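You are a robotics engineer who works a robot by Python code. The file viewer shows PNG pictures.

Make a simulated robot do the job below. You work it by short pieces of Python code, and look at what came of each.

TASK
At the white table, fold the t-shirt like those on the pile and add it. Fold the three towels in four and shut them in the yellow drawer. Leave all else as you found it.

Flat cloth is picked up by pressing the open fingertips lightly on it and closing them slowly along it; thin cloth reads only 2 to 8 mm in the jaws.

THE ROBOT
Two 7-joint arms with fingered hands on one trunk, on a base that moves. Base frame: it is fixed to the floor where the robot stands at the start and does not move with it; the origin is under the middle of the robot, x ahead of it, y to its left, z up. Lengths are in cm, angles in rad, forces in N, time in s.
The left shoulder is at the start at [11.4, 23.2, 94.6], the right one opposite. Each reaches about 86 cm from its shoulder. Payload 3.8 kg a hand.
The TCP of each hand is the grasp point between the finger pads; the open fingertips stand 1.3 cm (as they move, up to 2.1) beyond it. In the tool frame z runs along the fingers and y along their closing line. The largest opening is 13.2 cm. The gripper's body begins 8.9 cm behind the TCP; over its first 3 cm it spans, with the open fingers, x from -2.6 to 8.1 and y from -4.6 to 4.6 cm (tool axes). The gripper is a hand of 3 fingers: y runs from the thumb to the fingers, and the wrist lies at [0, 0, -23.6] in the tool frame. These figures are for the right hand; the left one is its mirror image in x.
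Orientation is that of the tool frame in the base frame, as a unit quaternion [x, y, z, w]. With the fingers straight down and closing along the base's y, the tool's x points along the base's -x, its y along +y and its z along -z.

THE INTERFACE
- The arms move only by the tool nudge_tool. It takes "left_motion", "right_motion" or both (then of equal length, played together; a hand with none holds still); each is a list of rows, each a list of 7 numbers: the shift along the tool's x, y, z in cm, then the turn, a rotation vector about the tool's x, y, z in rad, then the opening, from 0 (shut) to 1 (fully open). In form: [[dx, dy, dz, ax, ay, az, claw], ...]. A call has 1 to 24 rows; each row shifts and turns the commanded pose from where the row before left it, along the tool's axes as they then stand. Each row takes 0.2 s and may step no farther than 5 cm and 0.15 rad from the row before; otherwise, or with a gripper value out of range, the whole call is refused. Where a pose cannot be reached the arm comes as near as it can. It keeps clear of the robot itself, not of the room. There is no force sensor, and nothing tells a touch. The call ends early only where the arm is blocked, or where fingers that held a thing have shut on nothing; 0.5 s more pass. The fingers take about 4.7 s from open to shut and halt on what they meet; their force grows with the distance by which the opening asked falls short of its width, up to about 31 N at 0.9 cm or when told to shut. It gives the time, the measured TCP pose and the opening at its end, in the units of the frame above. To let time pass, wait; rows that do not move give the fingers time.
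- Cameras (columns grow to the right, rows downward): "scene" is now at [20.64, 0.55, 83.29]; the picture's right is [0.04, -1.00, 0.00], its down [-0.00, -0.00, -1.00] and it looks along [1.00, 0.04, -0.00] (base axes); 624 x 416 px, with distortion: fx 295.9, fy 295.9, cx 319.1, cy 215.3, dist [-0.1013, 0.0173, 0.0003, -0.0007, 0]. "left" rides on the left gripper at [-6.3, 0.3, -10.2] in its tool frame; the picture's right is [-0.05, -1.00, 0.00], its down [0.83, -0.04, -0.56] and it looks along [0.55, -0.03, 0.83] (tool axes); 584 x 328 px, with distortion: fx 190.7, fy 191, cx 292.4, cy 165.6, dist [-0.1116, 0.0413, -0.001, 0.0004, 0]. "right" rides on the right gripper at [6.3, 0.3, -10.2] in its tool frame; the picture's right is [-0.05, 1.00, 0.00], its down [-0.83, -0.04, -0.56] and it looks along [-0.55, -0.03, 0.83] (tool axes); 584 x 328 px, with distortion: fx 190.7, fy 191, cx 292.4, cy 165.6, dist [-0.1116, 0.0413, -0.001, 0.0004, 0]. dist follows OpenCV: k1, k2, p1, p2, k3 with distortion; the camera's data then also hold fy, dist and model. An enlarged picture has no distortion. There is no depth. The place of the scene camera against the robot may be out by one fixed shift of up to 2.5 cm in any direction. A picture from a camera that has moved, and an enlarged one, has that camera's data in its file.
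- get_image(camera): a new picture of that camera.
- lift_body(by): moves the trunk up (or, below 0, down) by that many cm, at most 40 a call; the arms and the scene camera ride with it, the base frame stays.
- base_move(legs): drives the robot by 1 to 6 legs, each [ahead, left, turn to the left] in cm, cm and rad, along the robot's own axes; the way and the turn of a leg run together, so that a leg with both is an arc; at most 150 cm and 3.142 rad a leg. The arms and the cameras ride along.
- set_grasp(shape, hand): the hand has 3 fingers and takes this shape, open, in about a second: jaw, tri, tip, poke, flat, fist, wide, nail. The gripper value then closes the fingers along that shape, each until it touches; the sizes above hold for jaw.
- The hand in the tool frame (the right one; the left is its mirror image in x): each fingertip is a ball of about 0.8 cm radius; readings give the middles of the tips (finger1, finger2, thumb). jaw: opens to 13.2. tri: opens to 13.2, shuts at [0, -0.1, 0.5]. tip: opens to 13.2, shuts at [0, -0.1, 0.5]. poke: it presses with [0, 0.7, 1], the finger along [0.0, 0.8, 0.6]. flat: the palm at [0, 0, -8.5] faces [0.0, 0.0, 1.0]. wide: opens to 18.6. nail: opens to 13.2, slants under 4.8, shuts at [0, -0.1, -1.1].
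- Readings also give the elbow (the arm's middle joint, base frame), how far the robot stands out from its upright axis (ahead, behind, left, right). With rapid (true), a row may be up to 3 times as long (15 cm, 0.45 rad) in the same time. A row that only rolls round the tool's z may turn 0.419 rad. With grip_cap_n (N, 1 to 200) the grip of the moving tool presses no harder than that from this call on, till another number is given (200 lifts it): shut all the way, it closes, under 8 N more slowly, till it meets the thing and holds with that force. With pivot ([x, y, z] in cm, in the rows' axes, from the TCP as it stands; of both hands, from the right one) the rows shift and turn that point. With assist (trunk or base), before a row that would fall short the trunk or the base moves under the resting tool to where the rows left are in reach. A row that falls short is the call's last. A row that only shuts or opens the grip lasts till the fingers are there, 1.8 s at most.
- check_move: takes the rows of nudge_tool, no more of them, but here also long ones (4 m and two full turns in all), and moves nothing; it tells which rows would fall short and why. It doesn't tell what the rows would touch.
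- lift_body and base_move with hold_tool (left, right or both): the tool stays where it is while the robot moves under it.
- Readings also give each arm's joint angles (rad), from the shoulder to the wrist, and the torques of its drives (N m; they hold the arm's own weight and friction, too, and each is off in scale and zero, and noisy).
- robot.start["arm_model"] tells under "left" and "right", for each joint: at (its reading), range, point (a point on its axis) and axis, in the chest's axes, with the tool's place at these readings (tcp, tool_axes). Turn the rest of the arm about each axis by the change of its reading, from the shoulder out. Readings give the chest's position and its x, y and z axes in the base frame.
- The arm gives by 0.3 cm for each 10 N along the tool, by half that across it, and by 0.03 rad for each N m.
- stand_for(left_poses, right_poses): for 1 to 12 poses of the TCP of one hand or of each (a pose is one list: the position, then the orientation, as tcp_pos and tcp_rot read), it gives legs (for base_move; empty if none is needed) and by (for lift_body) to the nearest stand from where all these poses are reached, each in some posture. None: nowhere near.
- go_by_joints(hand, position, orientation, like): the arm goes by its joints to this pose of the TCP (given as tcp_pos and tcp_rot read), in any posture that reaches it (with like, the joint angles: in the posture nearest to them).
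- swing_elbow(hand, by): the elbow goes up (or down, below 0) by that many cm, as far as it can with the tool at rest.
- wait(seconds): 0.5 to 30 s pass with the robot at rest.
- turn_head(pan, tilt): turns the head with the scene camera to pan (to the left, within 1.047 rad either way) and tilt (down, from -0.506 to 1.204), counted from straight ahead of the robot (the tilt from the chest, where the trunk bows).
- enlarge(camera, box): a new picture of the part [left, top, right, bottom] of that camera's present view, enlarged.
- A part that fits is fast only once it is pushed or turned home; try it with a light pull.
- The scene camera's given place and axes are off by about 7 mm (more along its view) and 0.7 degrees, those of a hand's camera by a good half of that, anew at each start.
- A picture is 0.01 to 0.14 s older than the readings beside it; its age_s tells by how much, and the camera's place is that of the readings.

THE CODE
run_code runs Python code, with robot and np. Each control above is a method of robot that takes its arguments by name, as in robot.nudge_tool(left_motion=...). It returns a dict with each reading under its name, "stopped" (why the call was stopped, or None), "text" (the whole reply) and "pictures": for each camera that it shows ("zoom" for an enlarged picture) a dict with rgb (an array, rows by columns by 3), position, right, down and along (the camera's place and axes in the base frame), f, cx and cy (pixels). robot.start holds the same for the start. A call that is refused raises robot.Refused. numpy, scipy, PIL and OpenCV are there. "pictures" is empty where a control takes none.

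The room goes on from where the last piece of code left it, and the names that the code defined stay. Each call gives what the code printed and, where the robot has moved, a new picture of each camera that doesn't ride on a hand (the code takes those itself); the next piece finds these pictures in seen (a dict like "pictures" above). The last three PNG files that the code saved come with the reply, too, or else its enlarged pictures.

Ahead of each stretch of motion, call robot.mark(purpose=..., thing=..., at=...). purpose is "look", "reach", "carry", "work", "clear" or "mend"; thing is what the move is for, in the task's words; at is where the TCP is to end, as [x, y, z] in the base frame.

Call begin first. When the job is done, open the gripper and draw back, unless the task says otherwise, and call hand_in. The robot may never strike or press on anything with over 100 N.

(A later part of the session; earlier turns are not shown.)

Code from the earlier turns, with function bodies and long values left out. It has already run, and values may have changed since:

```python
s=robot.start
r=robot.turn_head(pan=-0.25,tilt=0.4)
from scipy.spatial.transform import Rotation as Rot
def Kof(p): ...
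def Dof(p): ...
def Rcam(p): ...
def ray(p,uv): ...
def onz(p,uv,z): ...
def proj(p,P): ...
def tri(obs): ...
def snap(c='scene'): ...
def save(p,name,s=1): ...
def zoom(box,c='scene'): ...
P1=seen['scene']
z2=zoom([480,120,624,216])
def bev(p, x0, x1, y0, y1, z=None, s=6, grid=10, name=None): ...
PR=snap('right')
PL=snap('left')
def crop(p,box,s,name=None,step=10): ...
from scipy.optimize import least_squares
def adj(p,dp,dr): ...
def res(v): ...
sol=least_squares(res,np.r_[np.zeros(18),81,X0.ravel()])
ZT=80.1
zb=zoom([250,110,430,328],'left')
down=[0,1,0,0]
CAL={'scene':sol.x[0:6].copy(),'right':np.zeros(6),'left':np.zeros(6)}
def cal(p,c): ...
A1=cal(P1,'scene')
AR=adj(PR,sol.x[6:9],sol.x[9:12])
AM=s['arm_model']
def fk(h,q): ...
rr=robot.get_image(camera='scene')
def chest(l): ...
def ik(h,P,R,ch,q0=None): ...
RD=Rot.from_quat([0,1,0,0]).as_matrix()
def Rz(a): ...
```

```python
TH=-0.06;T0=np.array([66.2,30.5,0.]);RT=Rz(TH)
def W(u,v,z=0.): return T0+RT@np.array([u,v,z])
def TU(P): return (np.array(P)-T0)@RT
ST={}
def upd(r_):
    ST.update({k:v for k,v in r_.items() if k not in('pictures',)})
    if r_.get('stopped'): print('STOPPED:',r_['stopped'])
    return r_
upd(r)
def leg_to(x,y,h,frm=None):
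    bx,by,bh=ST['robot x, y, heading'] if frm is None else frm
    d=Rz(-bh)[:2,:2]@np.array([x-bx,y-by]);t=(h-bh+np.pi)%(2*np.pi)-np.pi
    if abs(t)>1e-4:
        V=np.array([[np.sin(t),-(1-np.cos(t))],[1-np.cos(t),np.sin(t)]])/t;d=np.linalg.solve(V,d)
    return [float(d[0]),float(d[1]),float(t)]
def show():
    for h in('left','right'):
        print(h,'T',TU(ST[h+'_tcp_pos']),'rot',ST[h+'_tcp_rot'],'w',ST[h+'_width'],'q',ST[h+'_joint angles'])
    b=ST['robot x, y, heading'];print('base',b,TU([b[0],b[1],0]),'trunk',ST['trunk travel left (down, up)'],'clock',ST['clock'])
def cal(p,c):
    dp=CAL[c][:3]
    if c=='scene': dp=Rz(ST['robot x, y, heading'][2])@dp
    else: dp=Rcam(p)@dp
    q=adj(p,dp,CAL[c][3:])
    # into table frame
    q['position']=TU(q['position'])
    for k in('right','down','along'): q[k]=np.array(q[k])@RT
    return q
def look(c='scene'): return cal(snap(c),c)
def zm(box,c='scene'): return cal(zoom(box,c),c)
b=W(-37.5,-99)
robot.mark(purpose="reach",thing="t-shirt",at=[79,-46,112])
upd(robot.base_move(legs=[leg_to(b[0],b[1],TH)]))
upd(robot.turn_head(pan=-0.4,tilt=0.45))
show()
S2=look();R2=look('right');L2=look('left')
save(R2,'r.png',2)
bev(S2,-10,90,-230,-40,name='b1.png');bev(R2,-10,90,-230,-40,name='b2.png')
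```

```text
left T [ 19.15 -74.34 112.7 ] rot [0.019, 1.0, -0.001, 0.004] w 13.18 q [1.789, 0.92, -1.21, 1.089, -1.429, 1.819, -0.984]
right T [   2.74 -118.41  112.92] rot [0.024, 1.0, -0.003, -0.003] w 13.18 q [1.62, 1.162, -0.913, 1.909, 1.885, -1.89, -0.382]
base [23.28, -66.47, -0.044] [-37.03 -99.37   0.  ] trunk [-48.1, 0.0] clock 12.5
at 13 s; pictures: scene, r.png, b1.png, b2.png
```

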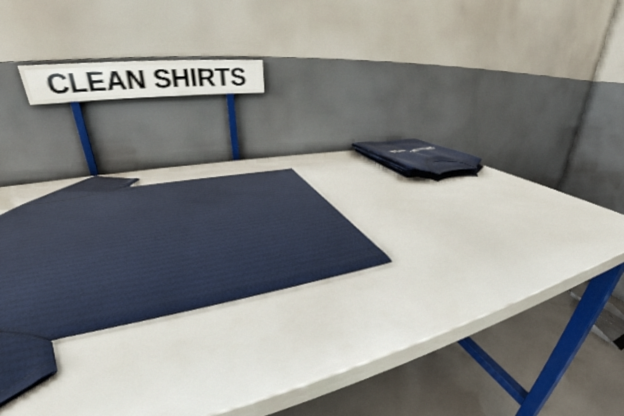

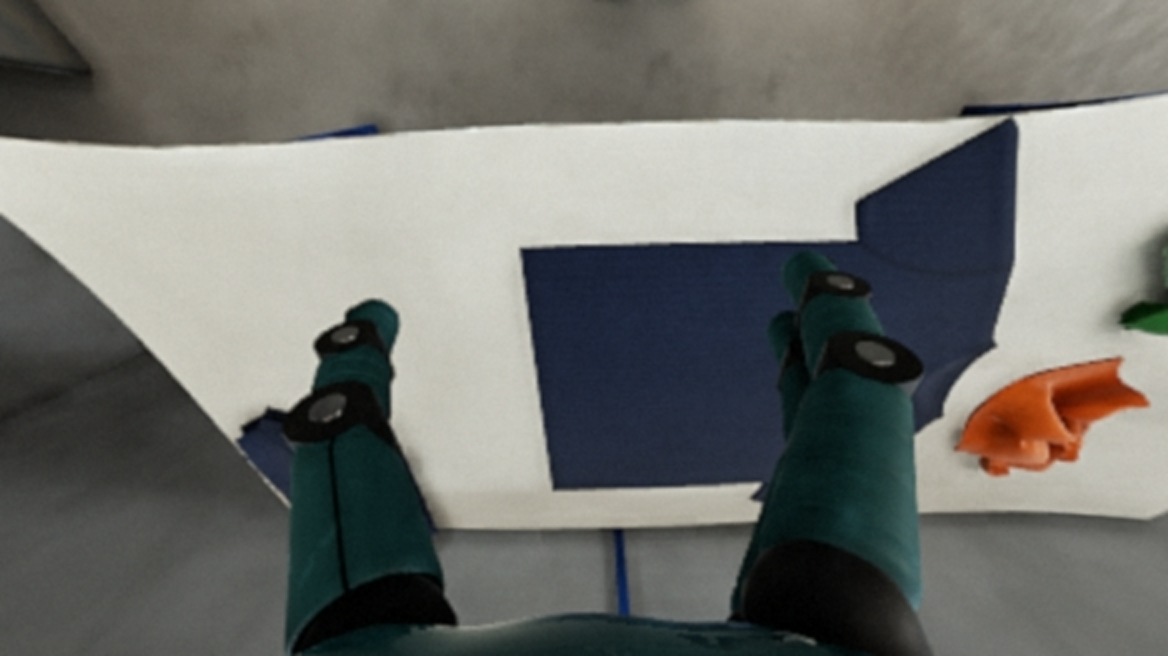

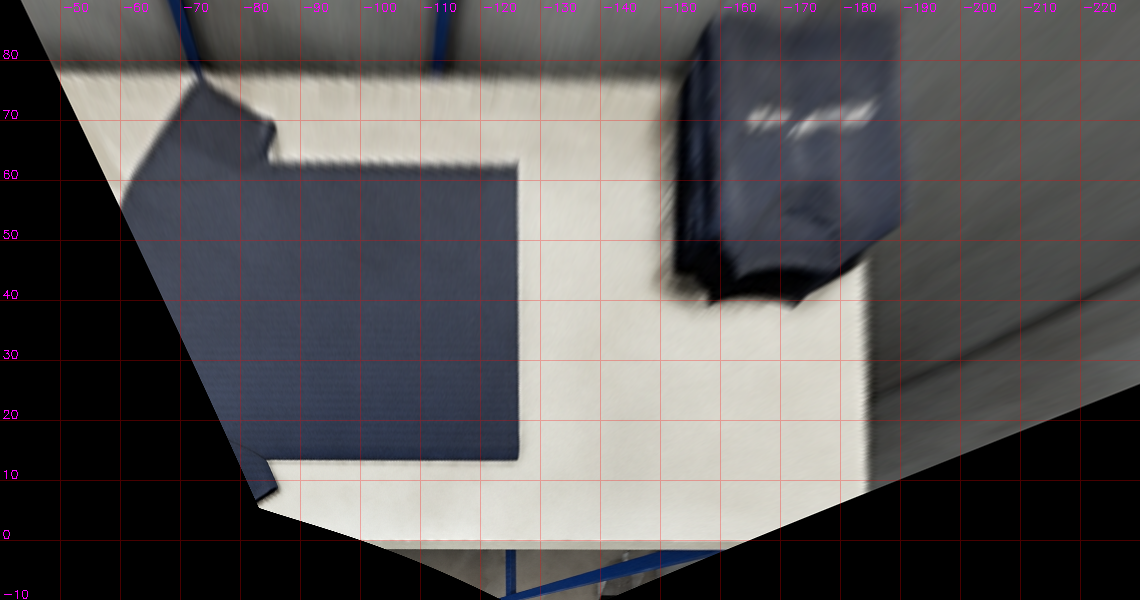

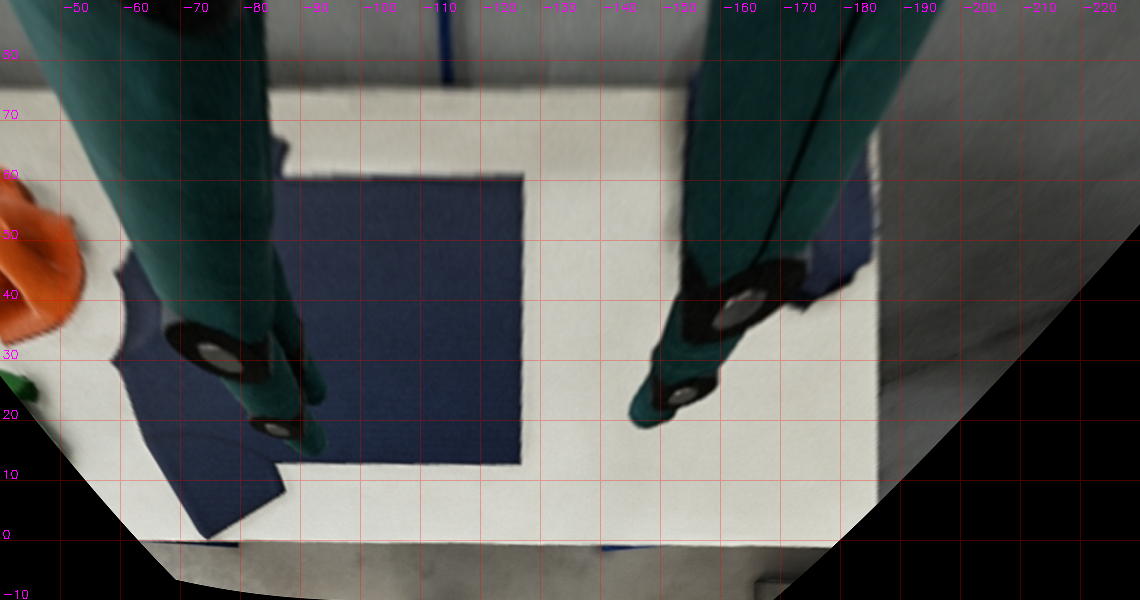

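```python
Z1=zm([340,110,500,200]);save(Z1,'a.png',2)
Z2=zm([410,50,584,230],'right');save(Z2,'b.png',2)
save(L2,'c.png',2)
```

```text
at 13 s; pictures: a.png, b.png, c.png
```

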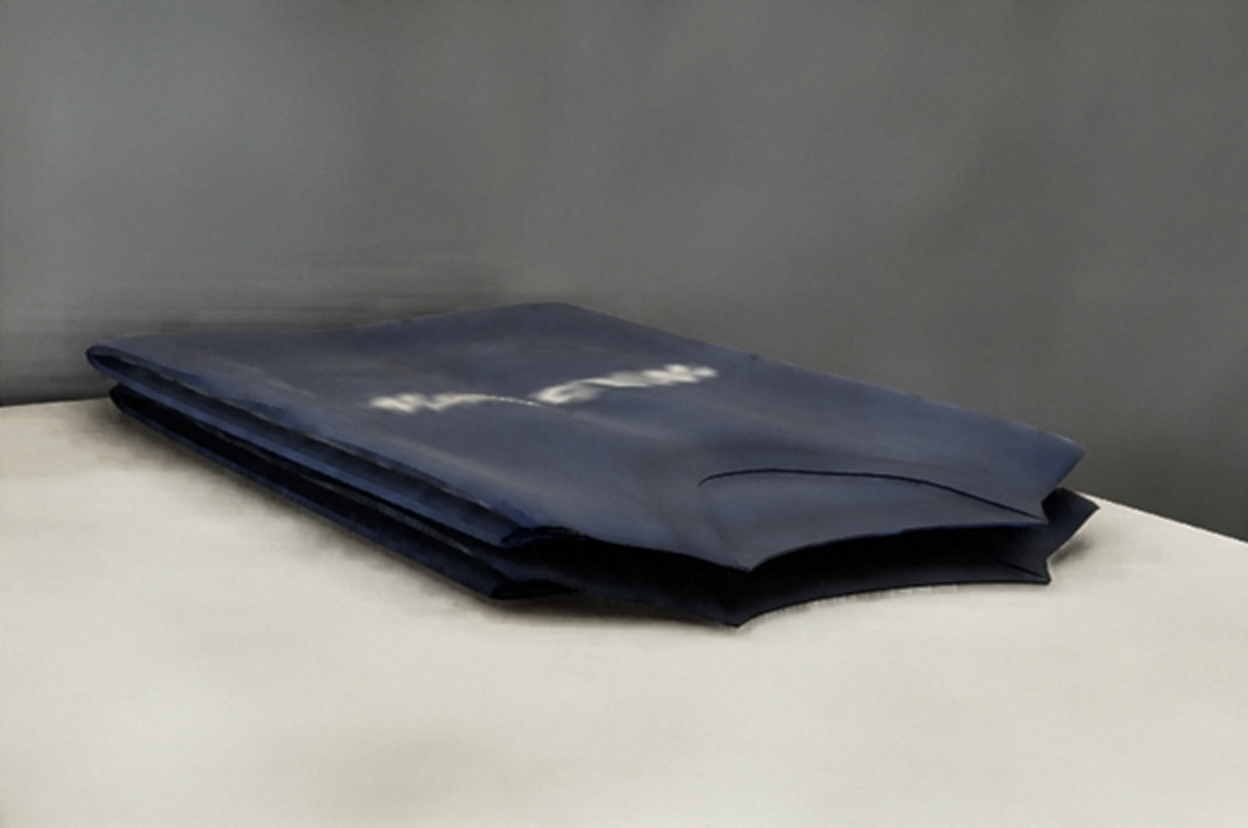

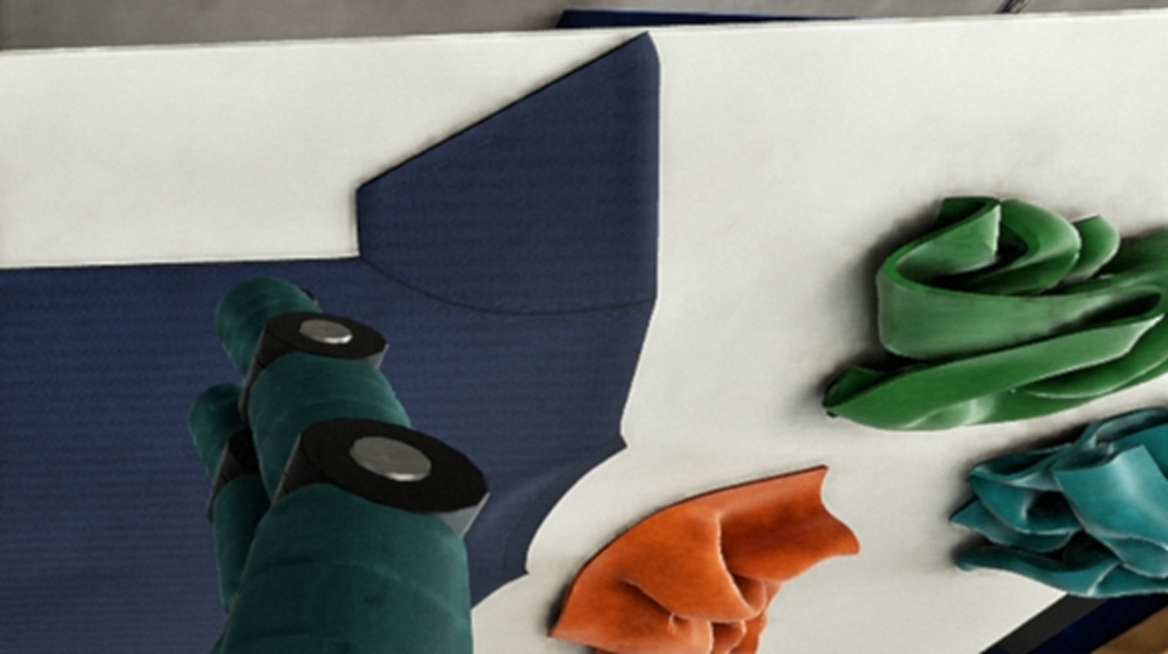

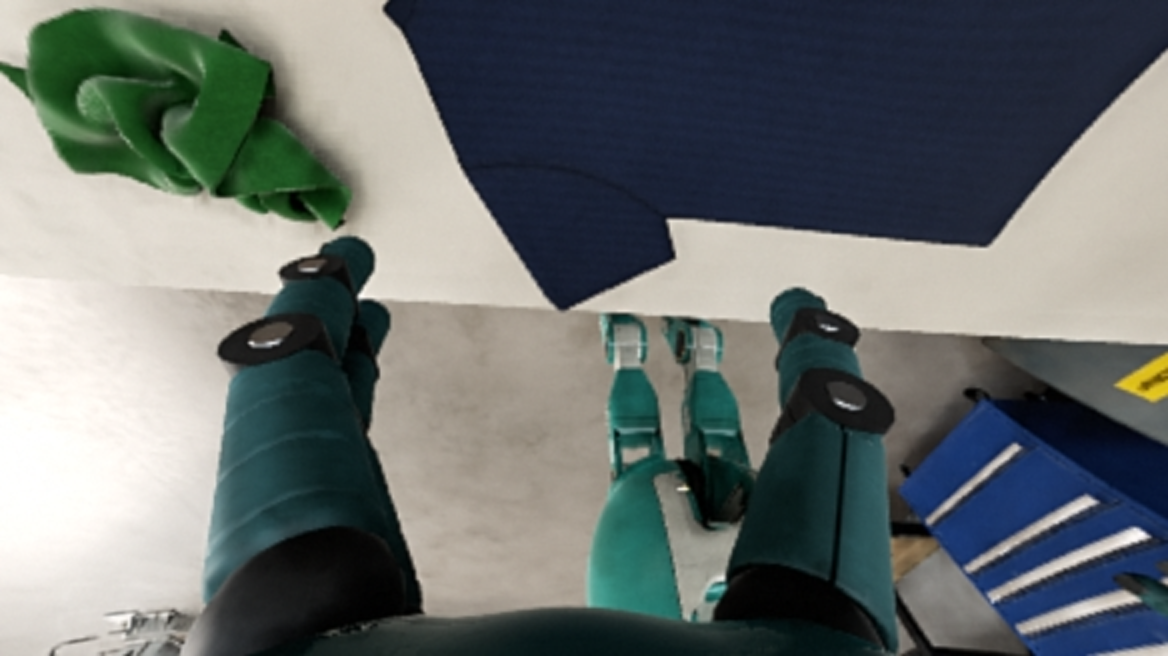

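```python
def toT(q):
    q=dict(q);q['position']=TU(q['position'])
    for k in('right','down','along'): q[k]=np.array(q[k])@RT
    return q
z2c=toT(adj(z2,CAL['scene'][:3],CAL['scene'][3:]))
for n,a,b_ in [('cl',(750,570),(449,217)),('cr',(1045,521),(552,208)),('sr',(1084,452),(562,190)),('fl',(85,353),(114,151)),('bcl',(737,625),(443,236)),('bcr',(1048,582),(556,231)),('bsr',(1099,507),(566,209)),('bfl',(108,393),(119,167))]:
    print(n,tri([(Z1,np.array(a)/2),(z2c,b_)]))
print(onz(Z1,np.array([(750,570),(1045,521),(503,545),(1084,452),(85,353),(560,303)])/2,83.2))
print(onz(Z1,np.array([(737,625),(1048,582),(495,598),(1099,507),(108,393)])/2,81.0))
# shirt features by both hand cameras
F={'tip':((564,310),(1011,117)),'cuff':((676,258),(855,204)),'pit':((667,218),(857,240)),'hem':((990,246),(521,249)),'col':((385,11),(997,346)),'sh':((463,169),(1015,265))}
for k,(a,b_) in F.items():
    a=np.array(a)/2-.25;b_=np.array(b_)/2-.25
    print(k,tri([(L2,a),(R2,b_)]),onz(L2,a,80.4),onz(R2,b_,80.4))
print(onz(R2,np.array([(553,490),(942,415)])/2-.25,80.4))
bev(L2,-10,50,-140,-40,s=10,grid=5,name='b1.png',z=80.4)
```

```text
cl (array([  40.93, -160.59,   81.05]), [0.07160369611827529, 0.07160369611829039])
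cr (array([  42.  , -175.82,   81.08]), [0.05812490744168061, 0.05812490744167625])
sr (array([  45.17, -181.19,   82.33]), [0.11195691084903338, 0.11195691084900762])
fl (array([  75.55, -152.2 ,   82.12]), [0.15106752500248682, 0.1510675250025199])
bcl (array([  40.39, -159.96,   79.23]), [0.0969973018169983, 0.09699730181696722])
bcr (array([  40.36, -174.88,   79.14]), [0.07623436898458638, 0.07623436898458612])
bsr (array([  44.43, -181.83,   80.28]), [0.030154693400961226, 0.030154693400962287])
bfl (array([  75.49, -153.55,   80.07]), [0.21865449240905618, 0.21865449240909235])
[[  35.92 -155.44   83.2 ]
 [  36.68 -169.14   83.2 ]
 [  40.97 -149.62   83.2 ]
 [  43.08 -178.4    83.2 ]
 [  71.77 -150.13   83.2 ]
 [  73.94 -178.14   83.2 ]]
[[  36.69 -156.13   81.  ]
 [  36.44 -169.75   81.  ]
 [  41.84 -150.33   81.  ]
 [  42.73 -179.57   81.  ]
 [  72.84 -152.02   81.  ]]
tip (array([  0.04, -72.99,  78.73]), [0.1958852910431871, 0.19588529104318533]) [[  0.81 -72.92  80.4 ]] [[  0.04 -74.85  80.4 ]]
cuff (array([  8.52, -86.52,  78.8 ]), [0.23208505768913978, 0.2320850576891552]) [[  8.94 -85.94  80.4 ]] [[  8.26 -87.8   80.4 ]]
pit (array([ 13.22, -84.54,  78.46]), [0.1544504016343045, 0.15445040163428256]) [[ 13.63 -83.99  80.4 ]] [[ 12.6  -86.09  80.4 ]]
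hem (array([  13.38, -127.06,   78.79]), [0.1819574748666499, 0.18195747486666322]) [[  13.93 -125.28   80.4 ]] [[  12.6  -126.63   80.4 ]]
col (array([ 31.49, -54.32,  77.48]), [0.411329274511637, 0.4113292745116354]) [[ 30.79 -55.34  80.4 ]] [[ 29.52 -58.69  80.4 ]]
sh (array([ 17.32, -60.98,  78.23]), [0.3938125249879214, 0.3938125249879148]) [[ 17.4  -61.37  80.4 ]] [[ 16.55 -64.09  80.4 ]]
[[  60.43 -127.15   80.4 ]
 [  43.91  -59.58   80.4 ]]
at 13 s; pictures: b1.png
```

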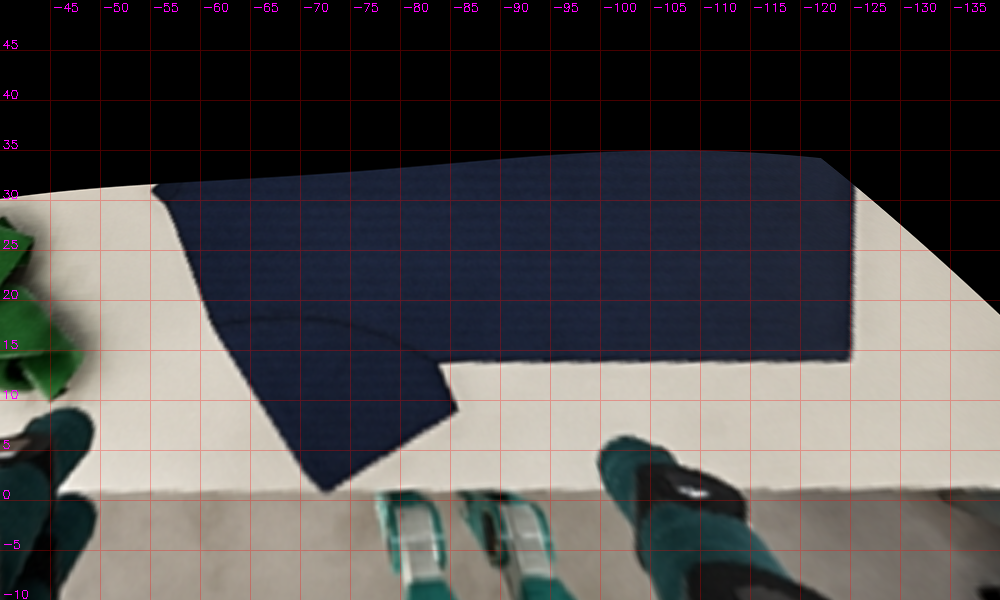

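```python
from scipy.spatial.transform import Slerp
from scipy.interpolate import PchipInterpolator
H=('left','right');WMAX=13.2
def meas(h): return TU(ST[h+'_tcp_pos']), RT.T@Rot.from_quat(ST[h+'_tcp_rot']).as_matrix()
CMD={};GW={h:WMAX for h in H}
def sync():
    for h in H: CMD[h]=meas(h)
sync()
def ori(yaw=0.,tu=0.,tv=0.):
    # fingers down, turned by yaw; tu/tv: fingers lean towards +u / +v
    return Rot.from_rotvec([tv,-tu,0]).as_matrix()@Rz(yaw)@RD
def rows_of(h,seq,start=None):
    p0,R0=CMD[h] if start is None else start;out=[]
    for p1,R1,w in seq:
        out.append(list(R0.T@(np.array(p1)-p0))+list(Rot.from_matrix(R0.T@R1).as_rotvec())+[float(np.clip(w/WMAX,0,1))]);p0,R0=np.array(p1,float),R1
    return [[float(x) for x in r_] for r_ in out]
def plan(wp,v=3.5,wr=0.13,dw=0.6,smooth=True):
    # wp: {hand:[(pos,R or None,width or None),...]} equal lengths -> {hand:[poses]}
    hs=list(wp);n=len(wp[hs[0]]);full={}
    for h in hs:
        L=[(CMD[h][0],CMD[h][1],GW[h])]
        for w_ in wp[h]:
            w_=tuple(w_)+(None,)*(3-len(w_))
            L.append((L[-1][0] if w_[0] is None else np.array(w_[0],float),L[-1][1] if w_[1] is None else w_[1],L[-1][2] if w_[2] is None else w_[2]))
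        full[h]=L
    vs=v if hasattr(v,'__len__') else [v]*n
    T=[0]
    for i in range(n):
        T.append(T[-1]+max([1e-3]+[max(np.linalg.norm(full[h][i+1][0]-full[h][i][0])/vs[i],Rot.from_matrix(full[h][i][1].T@full[h][i+1][1]).magnitude()/wr,abs(full[h][i+1][2]-full[h][i][2])/dw) for h in hs]))
    T=np.array(T);N=max(1,int(np.ceil(T[-1]-1e-6)))
    while True:
        ts=np.linspace(0,T[-1],N+1)[1:];out={};ok=True
        for h in hs:
            P=np.array([l[0] for l in full[h]])
            Ps=PchipInterpolator(T,P)(ts) if smooth and n>1 else np.stack([np.interp(ts,T,P[:,k]) for k in range(3)],1)
            Rs=Slerp(T,Rot.from_matrix([l[1] for l in full[h]]))(ts).as_matrix()
            ws=np.interp(ts,T,[l[2] for l in full[h]])
            out[h]=list(zip(Ps,Rs,ws));rw=np.array(rows_of(h,out[h]))
            if np.linalg.norm(rw[:,:3],axis=1).max()>4.95 or np.linalg.norm(rw[:,3:6],axis=1).max()>0.149: ok=False
        if ok: return out
        N+=1
def check(seq):
    N=len(next(iter(seq.values())));idx=np.unique(np.round(np.linspace(0,N-1,min(N,24))).astype(int))
    t=robot.check_move(**{h+'_motion':rows_of(h,[seq[h][i] for i in idx]) for h in seq})['text'];print('check:',t);return t
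def err():
    return {h:(np.round(meas(h)[0]-CMD[h][0],2).tolist(),round(float(Rot.from_matrix(meas(h)[1].T@CMD[h][1]).magnitude()),3),ST[h+'_width']) for h in H}
def play(seq,quiet=False,**kw):
    N=len(next(iter(seq.values())));k=int(np.ceil(N/24));cuts=np.round(np.linspace(0,N,k+1)).astype(int)
    for a,b_ in zip(cuts[:-1],cuts[1:]):
        r_=upd(robot.nudge_tool(**{h+'_motion':rows_of(h,seq[h][a:b_]) for h in seq},**kw))
        for h in seq: CMD[h]=(np.array(seq[h][b_-1][0],float),seq[h][b_-1][1]);GW[h]=seq[h][b_-1][2]
        if r_.get('stopped') or max(np.linalg.norm(meas(h)[0]-CMD[h][0]) for h in seq)>1.5:
            print(r_['text']);print(err());sync();raise RuntimeError('short')
    if not quiet: print('rows',N,err())
    return r_
def mk(purpose,thing,at): robot.mark(purpose=purpose,thing=thing,at=[float(x) for x in W(*at)])
Y=np.pi/2
seq=plan({'left':[((4.8,-75,91),ori(Y),5.5)],'right':[((16.8,-123.5,91),ori(Y),5.5)]})
check(seq)
```

```text
check: every row is in reach
left fingertips at the last pose, as now bent (base frame): [[59.2, -43.0, 90.5], [59.0, -45.4, 90.5], [74.0, -45.1, 90.6]]
right fingertips at the last pose, as now bent (base frame): [[68.1, -94.5, 90.5], [68.2, -92.1, 90.5], [83.0, -94.3, 90.6]]
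at 13 s; pictures: scene
```

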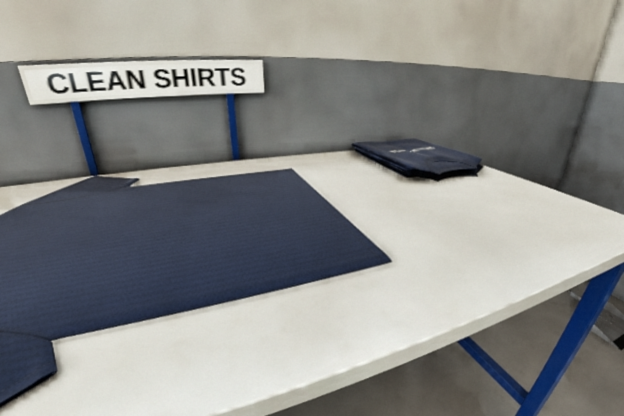

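```python
RAW={'S2':None}
mk("reach","t-shirt",(4.8,-75,91))
r_=play(seq)
print(r_['text'],r_['pictures'].keys())
upd(robot.turn_head(pan=0.0,tilt=0.55))
L3=look('left');R3=look('right');S3=look()
save(L3,'a.png',2);save(R3,'b.png',2)
```

```text
rows 13 {'left': ([-0.03, 0.0, 0.0], 0.005, 5.29), 'right': ([0.03, -0.01, -0.05], 0.007, 5.24)}
clock: 15.7
left_tcp_pos: [66.46, -44.65, 91.0]
left_tcp_rot: [-0.685, 0.729, 0.0, 0.002]
left_width: 5.29
left_shape: jaw
left_fingertips: [[-1.15, 3.53, 0.54], [1.2, 3.52, 0.57], [-0.05, -3.45, 0.33]]
left_joint angles: [1.393, 1.196, -1.342, 1.944, -1.599, 1.375, 1.03]
left_joint torques: [12.89, 6.51, 6.55, 0.18, 0.05, 0.19, -0.09]
left_elbow: [50.28, -20.2, 120.49]
right_tcp_pos: [75.59, -93.8, 90.95]
right_tcp_rot: [-0.687, 0.727, 0.0, -0.003]
right_width: 5.24
right_shape: jaw
right_fingertips: [[1.12, 3.46, 0.48], [-1.18, 3.5, 0.54], [-0.03, -3.41, 0.39]]
right_joint angles: [1.328, 0.958, -1.14, 1.398, 1.482, -1.531, -2.424]
right_joint torques: [16.8, 7.65, 6.28, 0.66, -0.03, 0.01, 0.03]
right_elbow: [50.4, -109.59, 116.21]
left joints allow a turn about the tool's z of: [4.014, -1.92]
right joints allow a turn about the tool's z of: [5.411, -0.524]
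trunk travel left (down, up): [-48.1, 0.0]
robot x, y, heading: [23.27, -66.48, -0.044]
stands out: [61.0, 28.0, 54.0, 49.0]
chest position: [21.64, -66.12, 118.36]
chest axes: [[0.9917, -0.043, -0.1212], [0.0433, 0.9991, 0.0001], [0.121, -0.0053, 0.9926]]
head pan, tilt: [-0.398, 0.449] dict_keys([])
at 17 s; pictures: scene, a.png, b.png
```

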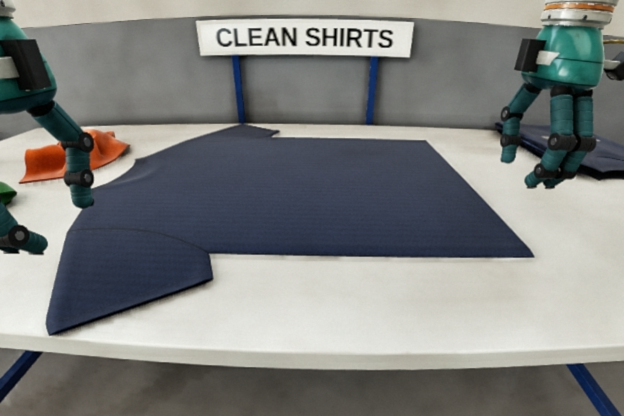

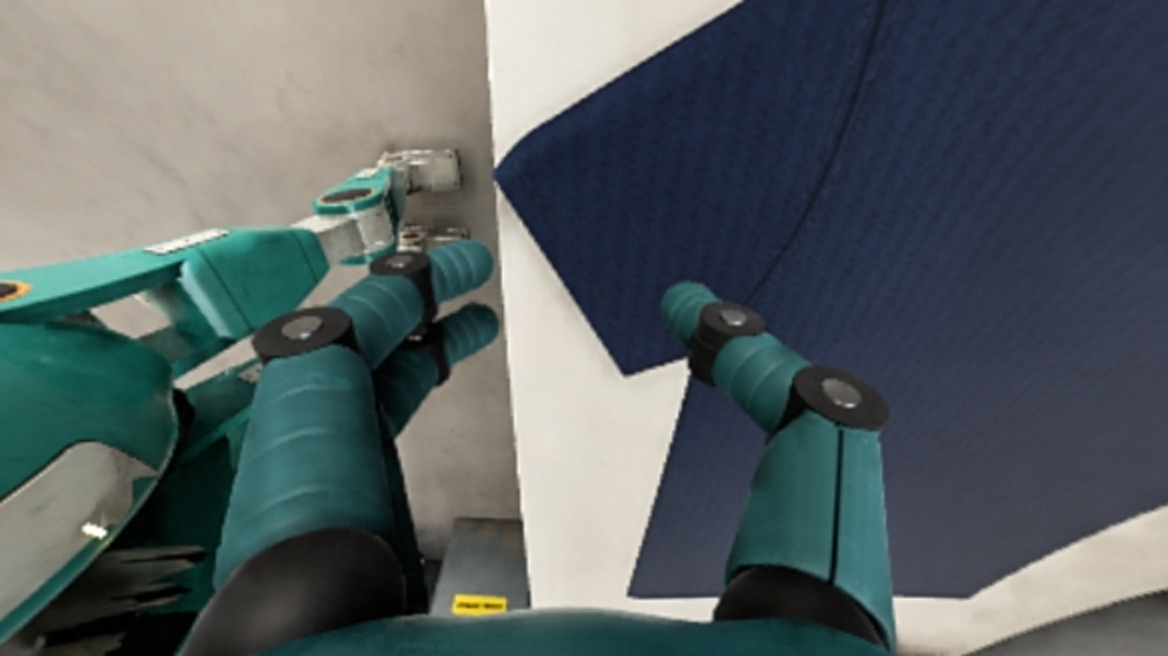

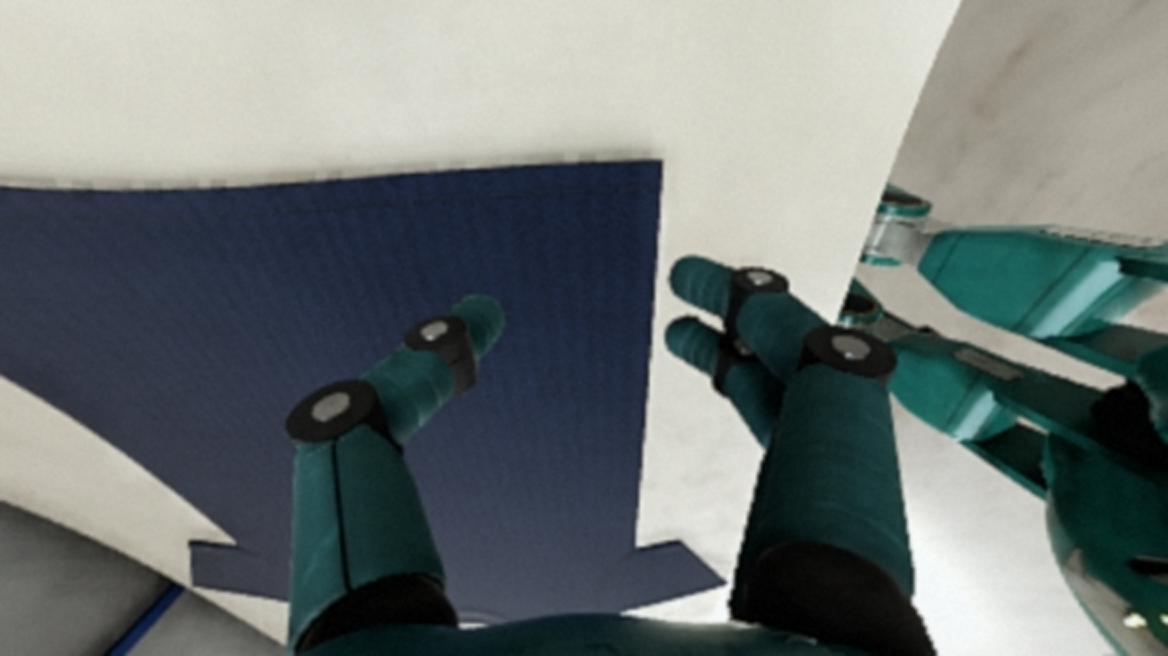

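```python
def h2(x,y): return (x/2-.25,y/2-.25)
cams={'L2':(L2,'left'),'L3':(L3,'left'),'R2':(R2,'right'),'R3':(R3,'right'),'S2':(S2,'scene'),'S3':(S3,'scene')}
feat={'tip':dict(L2=h2(564,310),R2=h2(1011,117),L3=h2(495,176),R3=h2(726,583),S3=(50,335)),
'cuff':dict(L2=h2(676,258),R2=h2(855,204),L3=h2(625,376),R3=h2(681,541),S3=(213,279),S2=(57,372)),
'pit':dict(L2=h2(667,218),R2=h2(857,240),R3=h2(636,549),S3=(210,253),S2=(52,341)),
'hem':dict(L2=h2(990,246),R2=h2(521,249),L3=h2(629,596),R3=h2(662,160),S3=(535,257),S2=(392,262)),
'hemf':dict(R2=h2(553,490),L3=h2(970,599),S3=(426,141),S2=(293,169)),
'cufff':dict(R3=h2(190,541),S3=(279,130),S2=(139,179),R2=h2(751,498)),
'tipf':dict(R3=h2(192,586),S3=(244,124),S2=(99,175)),
'col':dict(L2=h2(385,11),R2=h2(997,346)),
'colf':dict(R2=h2(942,415),S3=(135,160)),
'sh':dict(L2=h2(463,169),R2=h2(1015,265))}
def BA(cams,feat,flat,z0=80.4,sig=0.8):
    names=list(feat);X0=np.array([tri([(cams[c][0],uv) for c,uv in feat[k].items()])[0] for k in names])
    ci={'scene':0,'left':6,'right':12}
    def mkcam(v,c):
        p_,t=cams[c];d=v[ci[t]:ci[t]+6]
        return adj(p_,d[:3] if t=='scene' else Rcam(p_)@d[:3],d[3:])
    def res(v):
        X=v[19:].reshape(-1,3);out=[];cc={c:mkcam(v,c) for c in cams}
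        for i,k in enumerate(names):
            for c,uv in feat[k].items(): out+=list((proj(cc[c],X[i])[0]-uv)/sig)
            if k in flat: out.append((X[i,2]-v[18])/0.2)
        return np.r_[out,v[0:3]/1.0,v[3:6]/.009,v[6:9]/.3,v[9:12]/.007,v[12:15]/.3,v[15:18]/.007]
    so=least_squares(res,np.r_[np.zeros(18),z0,X0.ravel()],loss='soft_l1')
    cov=np.linalg.inv(so.jac.T@so.jac)
    print('cost',so.cost,'z',so.x[18],'+-',cov[18,18]**.5);print(np.round(so.x[:18].reshape(3,6),3).tolist())
    for k,x in zip(names,so.x[19:].reshape(-1,3)):print(k,x)
    return so
so2=BA(cams,feat,list(feat))
```

```text
cost 31.67068888600066 z 79.56881990348607 +- 0.3669089820273816
[[-0.412, 0.537, -0.372, -0.002, 0.023, 0.009], [0.534, 0.004, 0.181, 0.004, -0.013, 0.026], [-0.076, -0.127, -0.804, -0.001, -0.001, 0.015]]
tip [  0.46 -72.85  79.69]
cuff [  8.5  -86.56  79.77]
pit [ 13.24 -84.7   79.59]
hem [  12.34 -126.6    79.56]
hemf [  62.2  -128.12   79.51]
cufff [ 68.06 -87.7   79.55]
tipf [ 75.51 -76.39  79.6 ]
col [ 31.53 -55.88  79.48]
colf [ 46.25 -57.13  79.47]
sh [ 17.73 -61.63  79.52]
at 17 s; pictures: none, as the robot has not moved
```

```python
mk("reach","t-shirt",(4.3,-74.3,81))
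play(plan({'left':[((4.3,-74.3,83.0),None,3.8)],'right':[((15.9,-124,83.0),None,3.8)]},v=2.5))
print(ST['left_fingertips'],ST['right_fingertips'])
L4=look('left');R4=look('right')
save(L4,'a.png',2);save(R4,'b.png',2)
```

```text
rows 4 {'left': ([-0.05, -0.02, -0.02], 0.006, 3.79), 'right': ([-0.03, -0.11, -0.02], 0.005, 3.92)}
[[-1.24, 2.7, 0.47], [1.16, 2.62, 0.59], [0.06, -2.64, 0.41]] [[1.15, 2.67, 0.42], [-1.24, 2.59, 0.56], [0.02, -2.84, 0.39]]
at 18 s; pictures: scene, a.png, b.png
```

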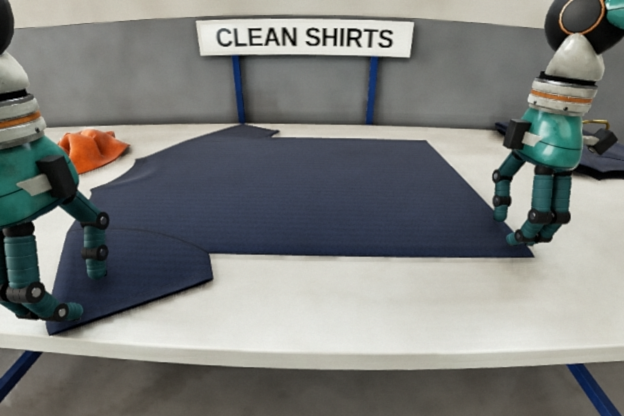

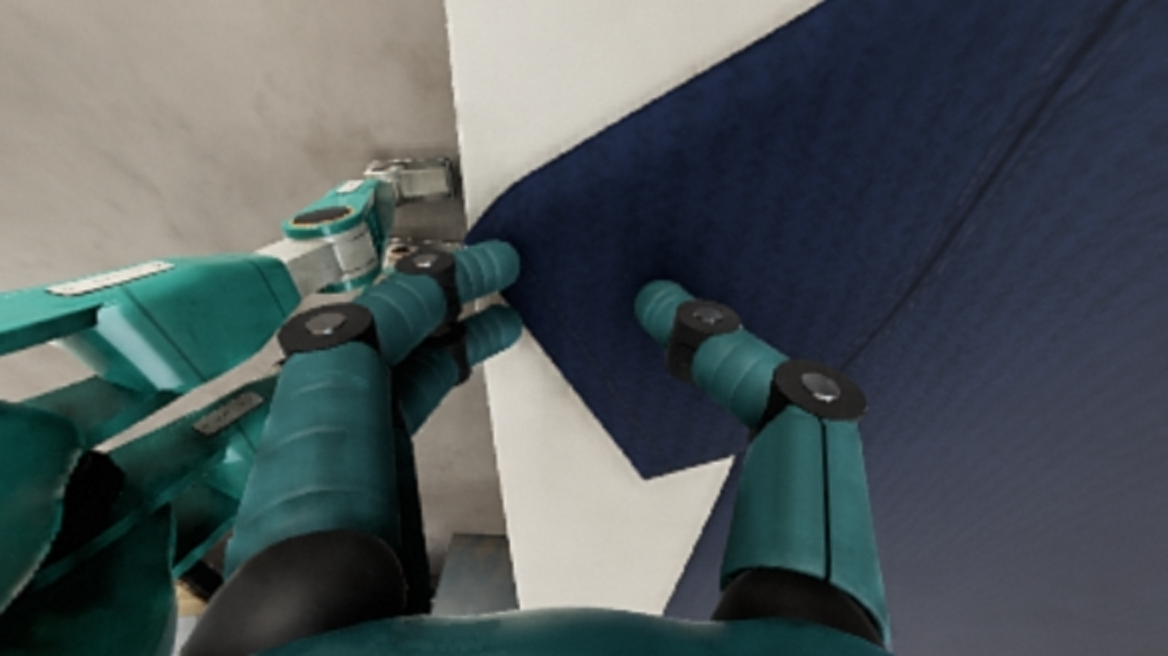

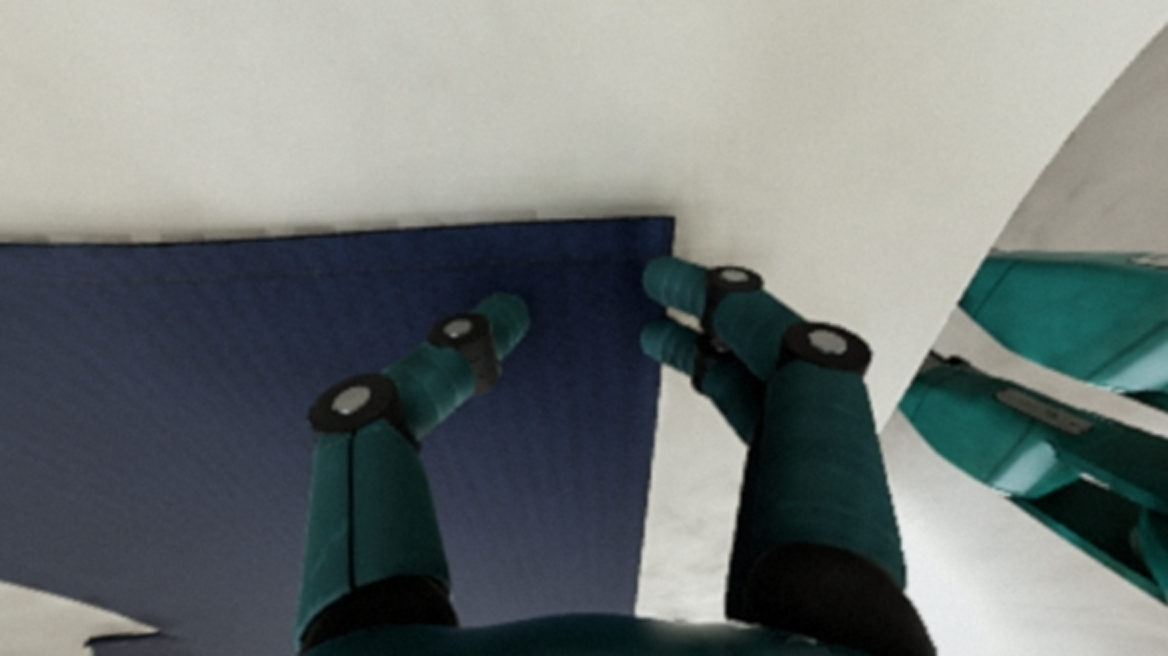

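```python
def tips(h):
    p_,R_=meas(h);return np.array(ST[h+'_fingertips'])@R_.T+p_
print(tips('left'),proj(L4,tips('left'))*2+.5)
print(tips('right'),proj(R4,tips('right'))*2+.5)
print('cuff',tri([(L3,h2(625,376)),(L4,h2(646,480))]),tri([(L2,h2(676,258)),(L3,h2(625,376)),(L4,h2(646,480))]))
print('tip',tri([(L3,h2(495,176)),(L4,h2(465,240))]),tri([(L2,h2(564,310)),(L3,h2(495,176)),(L4,h2(465,240))]))
print('hem',tri([(R3,h2(662,160)),(R4,h2(675,217))]),tri([(R2,h2(521,249)),(R3,h2(662,160)),(R4,h2(675,217))]))
print(ST['left_joint torques'],ST['right_joint torques'])
```

```text
[[  1.56 -73.06  82.51]
 [  1.63 -75.46  82.38]
 [  6.89 -74.39  82.58]] [[495.24 272.35]
 [503.44 334.74]
 [660.95 317.07]]
[[  13.2  -125.27   82.57]
 [  13.28 -122.88   82.42]
 [  18.71 -124.13   82.59]] [[668.11 274.56]
 [660.48 336.25]
 [496.74 314.59]]
cuff (array([  8.29, -85.9 ,  80.68]), [0.0029833253654682522, 0.0029833253654685905]) (array([  8.52, -86.23,  80.21]), [0.37074373472964967, 0.16534551353391522, 0.23092137383710246])
tip (array([  0.03, -72.95,  80.14]), [0.02740541084921512, 0.027405410849202023]) (array([ -0.05, -73.07,  79.37]), [0.28634325907129854, 0.07247934527392011, 0.21459055700185467])
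hem (array([  12.61, -126.35,   80.31]), [0.0017053193382386039, 0.0017053193382391624]) (array([  12.62, -126.48,   80.57]), [0.14676479396397799, 0.0883261271119896, 0.0611999988114123])
[12.76, 6.83, 5.82, 0.73, -0.13, 0.06, 0.01] [16.0, 6.75, 5.57, 0.38, 0.1, -0.04, -0.04]
at 18 s; pictures: none, as the robot has not moved
```

```python
def rd():
    for h in H: print(' ',h,'dz',round(meas(h)[0][2]-CMD[h][0][2],2),'w',ST[h+'_width'],'tips',np.array(ST[h+'_fingertips'])[:,1:].ravel(),'tq',ST[h+'_joint torques'])
mk("reach","t-shirt",(4.3,-74.3,81.2))
for z in(81.8,81.4):
    play(plan({'left':[((4.4,-74.2,z),)],'right':[((15.9,-124,z),)]},v=1.0),quiet=True);print(z);rd()
```

```text
81.8
  left dz 0.14 w 3.83 tips [ 2.7   0.47  2.62  0.59 -2.81  0.44] tq [11.57, 5.61, 5.15, 0.08, -0.1, 0.0, -0.08]
  right dz -0.05 w 3.92 tips [ 2.67  0.42  2.59  0.56 -2.84  0.39] tq [16.08, 7.72, 5.78, 1.24, 0.09, -0.06, -0.01]
81.4
  left dz 0.49 w 3.85 tips [ 2.7   0.47  2.62  0.59 -2.81  0.44] tq [9.89, 4.67, 3.66, 0.21, -0.31, -0.34, 0.02]
  right dz 0.03 w 3.93 tips [ 2.67  0.42  2.59  0.56 -2.84  0.39] tq [16.19, 6.66, 5.27, 0.36, 0.1, -0.15, 0.0]
at 20 s; pictures: scene
```

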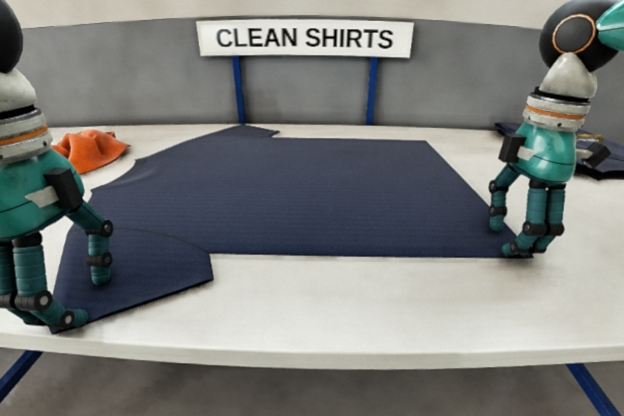

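```python
play(plan({'left':[((4.4,-74.2,81.5),)],'right':[((15.9,-124,81.0),)]},v=1.0),quiet=True);rd()
mk("work","t-shirt",(4.4,-74.2,81.5))
sq={h:[(CMD[h][0],CMD[h][1],w) for w in (3.4,3.0,2.6,2.2,1.8,1.4,1.0,0.5,0,0)] for h in H}
play(sq);rd()
L5=look('left');R5=look('right')
save(L5,'a.png',2);save(R5,'b.png',2)
```

```text
left dz 0.41 w 3.89 tips [ 2.7   0.47  2.62  0.59 -2.88  0.35] tq [9.83, 4.86, 3.58, 0.21, -0.2, -0.32, -0.03]
  right dz 0.44 w 3.67 tips [ 2.67  0.42  2.59  0.56 -2.84  0.39] tq [12.89, 5.81, 3.51, 0.49, 0.11, 0.11, 0.02]
rows 10 {'left': ([0.04, -0.03, 0.17], 0.008, 0.73), 'right': ([0.01, -0.03, 0.14], 0.005, 0.85)}
  left dz 0.17 w 0.73 tips [ 0.55  0.19  0.63  0.32 -0.47  0.01] tq [11.51, 6.28, 4.93, 0.3, -0.11, 0.1, -0.07]
  right dz 0.14 w 0.85 tips [ 0.85  0.28  0.66  0.26 -0.63  0.09] tq [15.22, 6.58, 4.51, 0.37, 0.03, -0.22, -0.01]
at 24 s; pictures: scene, a.png, b.png
```

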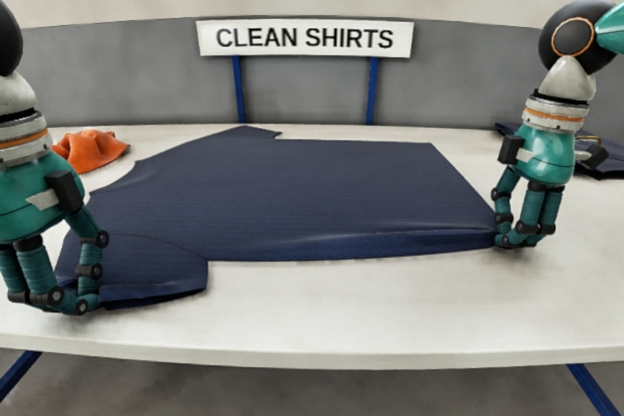

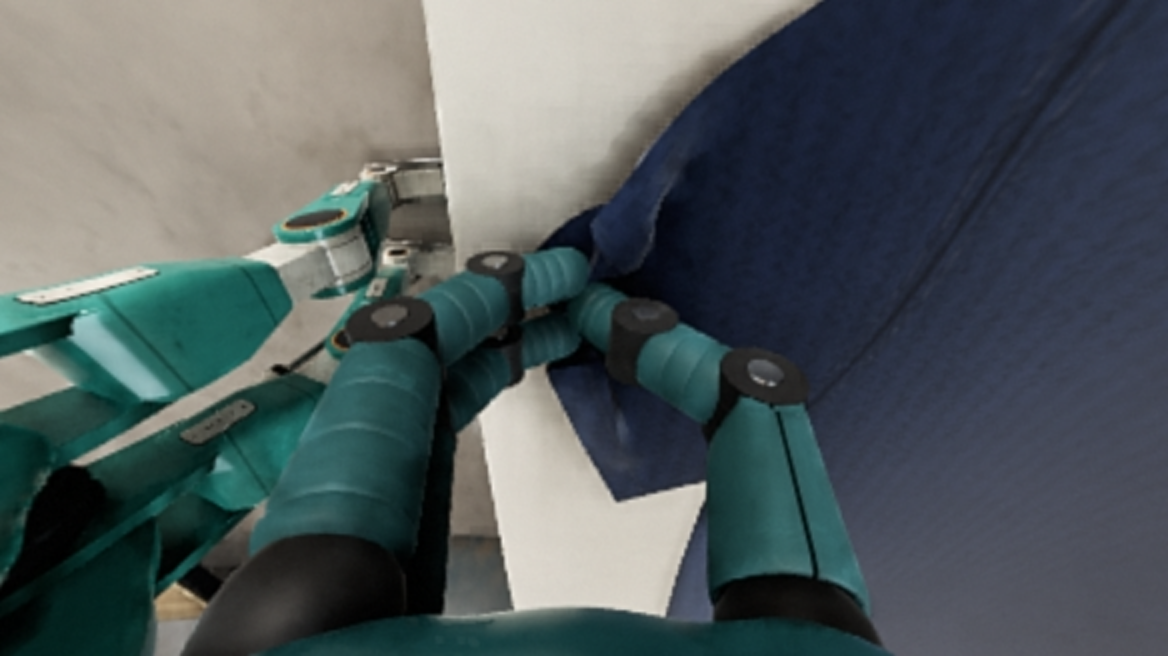

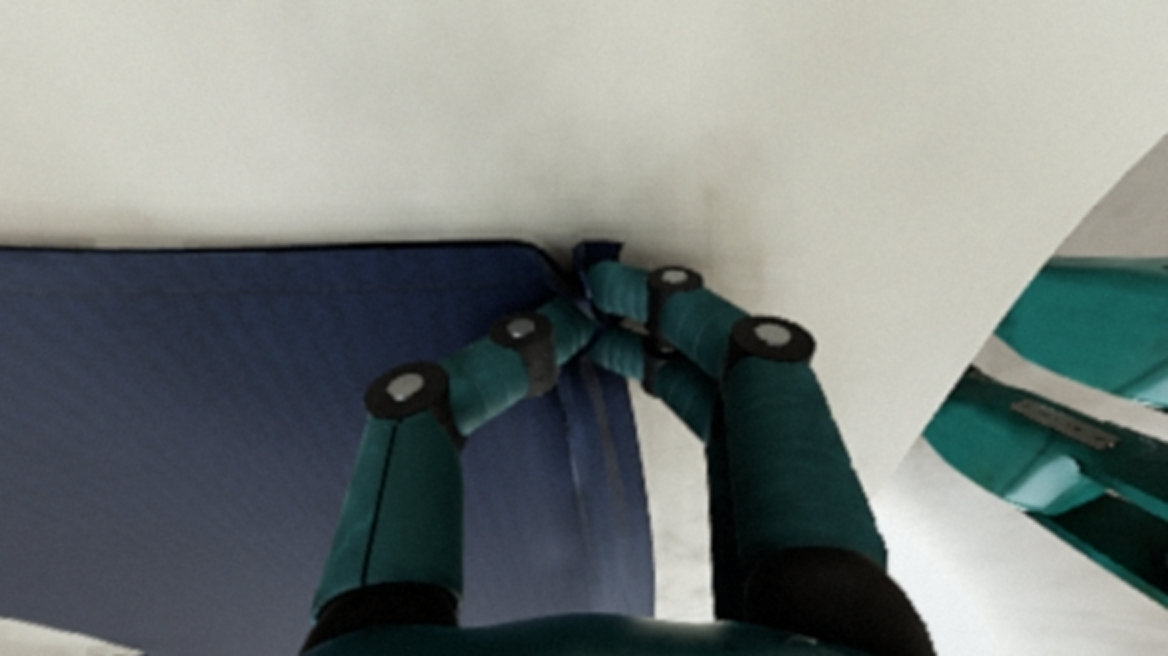

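```python
mk("work","t-shirt",(-0.6,-74.2,84.5))
play(plan({'left':[((3.9,-74.2,83.5),),((-0.6,-74.2,84.5),)],'right':[((15.4,-124,83),),((10.9,-124,84),)]},v=1.5));rd()
L5=look('left');R5=look('right')
save(L5,'a.png',2);save(R5,'b.png',2)
```

```text
rows 5 {'left': ([-0.08, -0.01, 0.04], 0.007, 0.69), 'right': ([-0.05, -0.08, 0.06], 0.005, 0.7)}
  left dz 0.04 w 0.69 tips [ 0.55  0.19  0.63  0.32 -0.47  0.01] tq [12.08, 7.08, 5.87, 0.62, 0.02, 0.31, -0.05]
  right dz 0.06 w 0.7 tips [ 0.85  0.28  0.66  0.26 -0.5   0.08] tq [14.57, 7.42, 6.13, 0.28, 0.14, -0.23, -0.06]
at 26 s; pictures: scene, a.png, b.png
```

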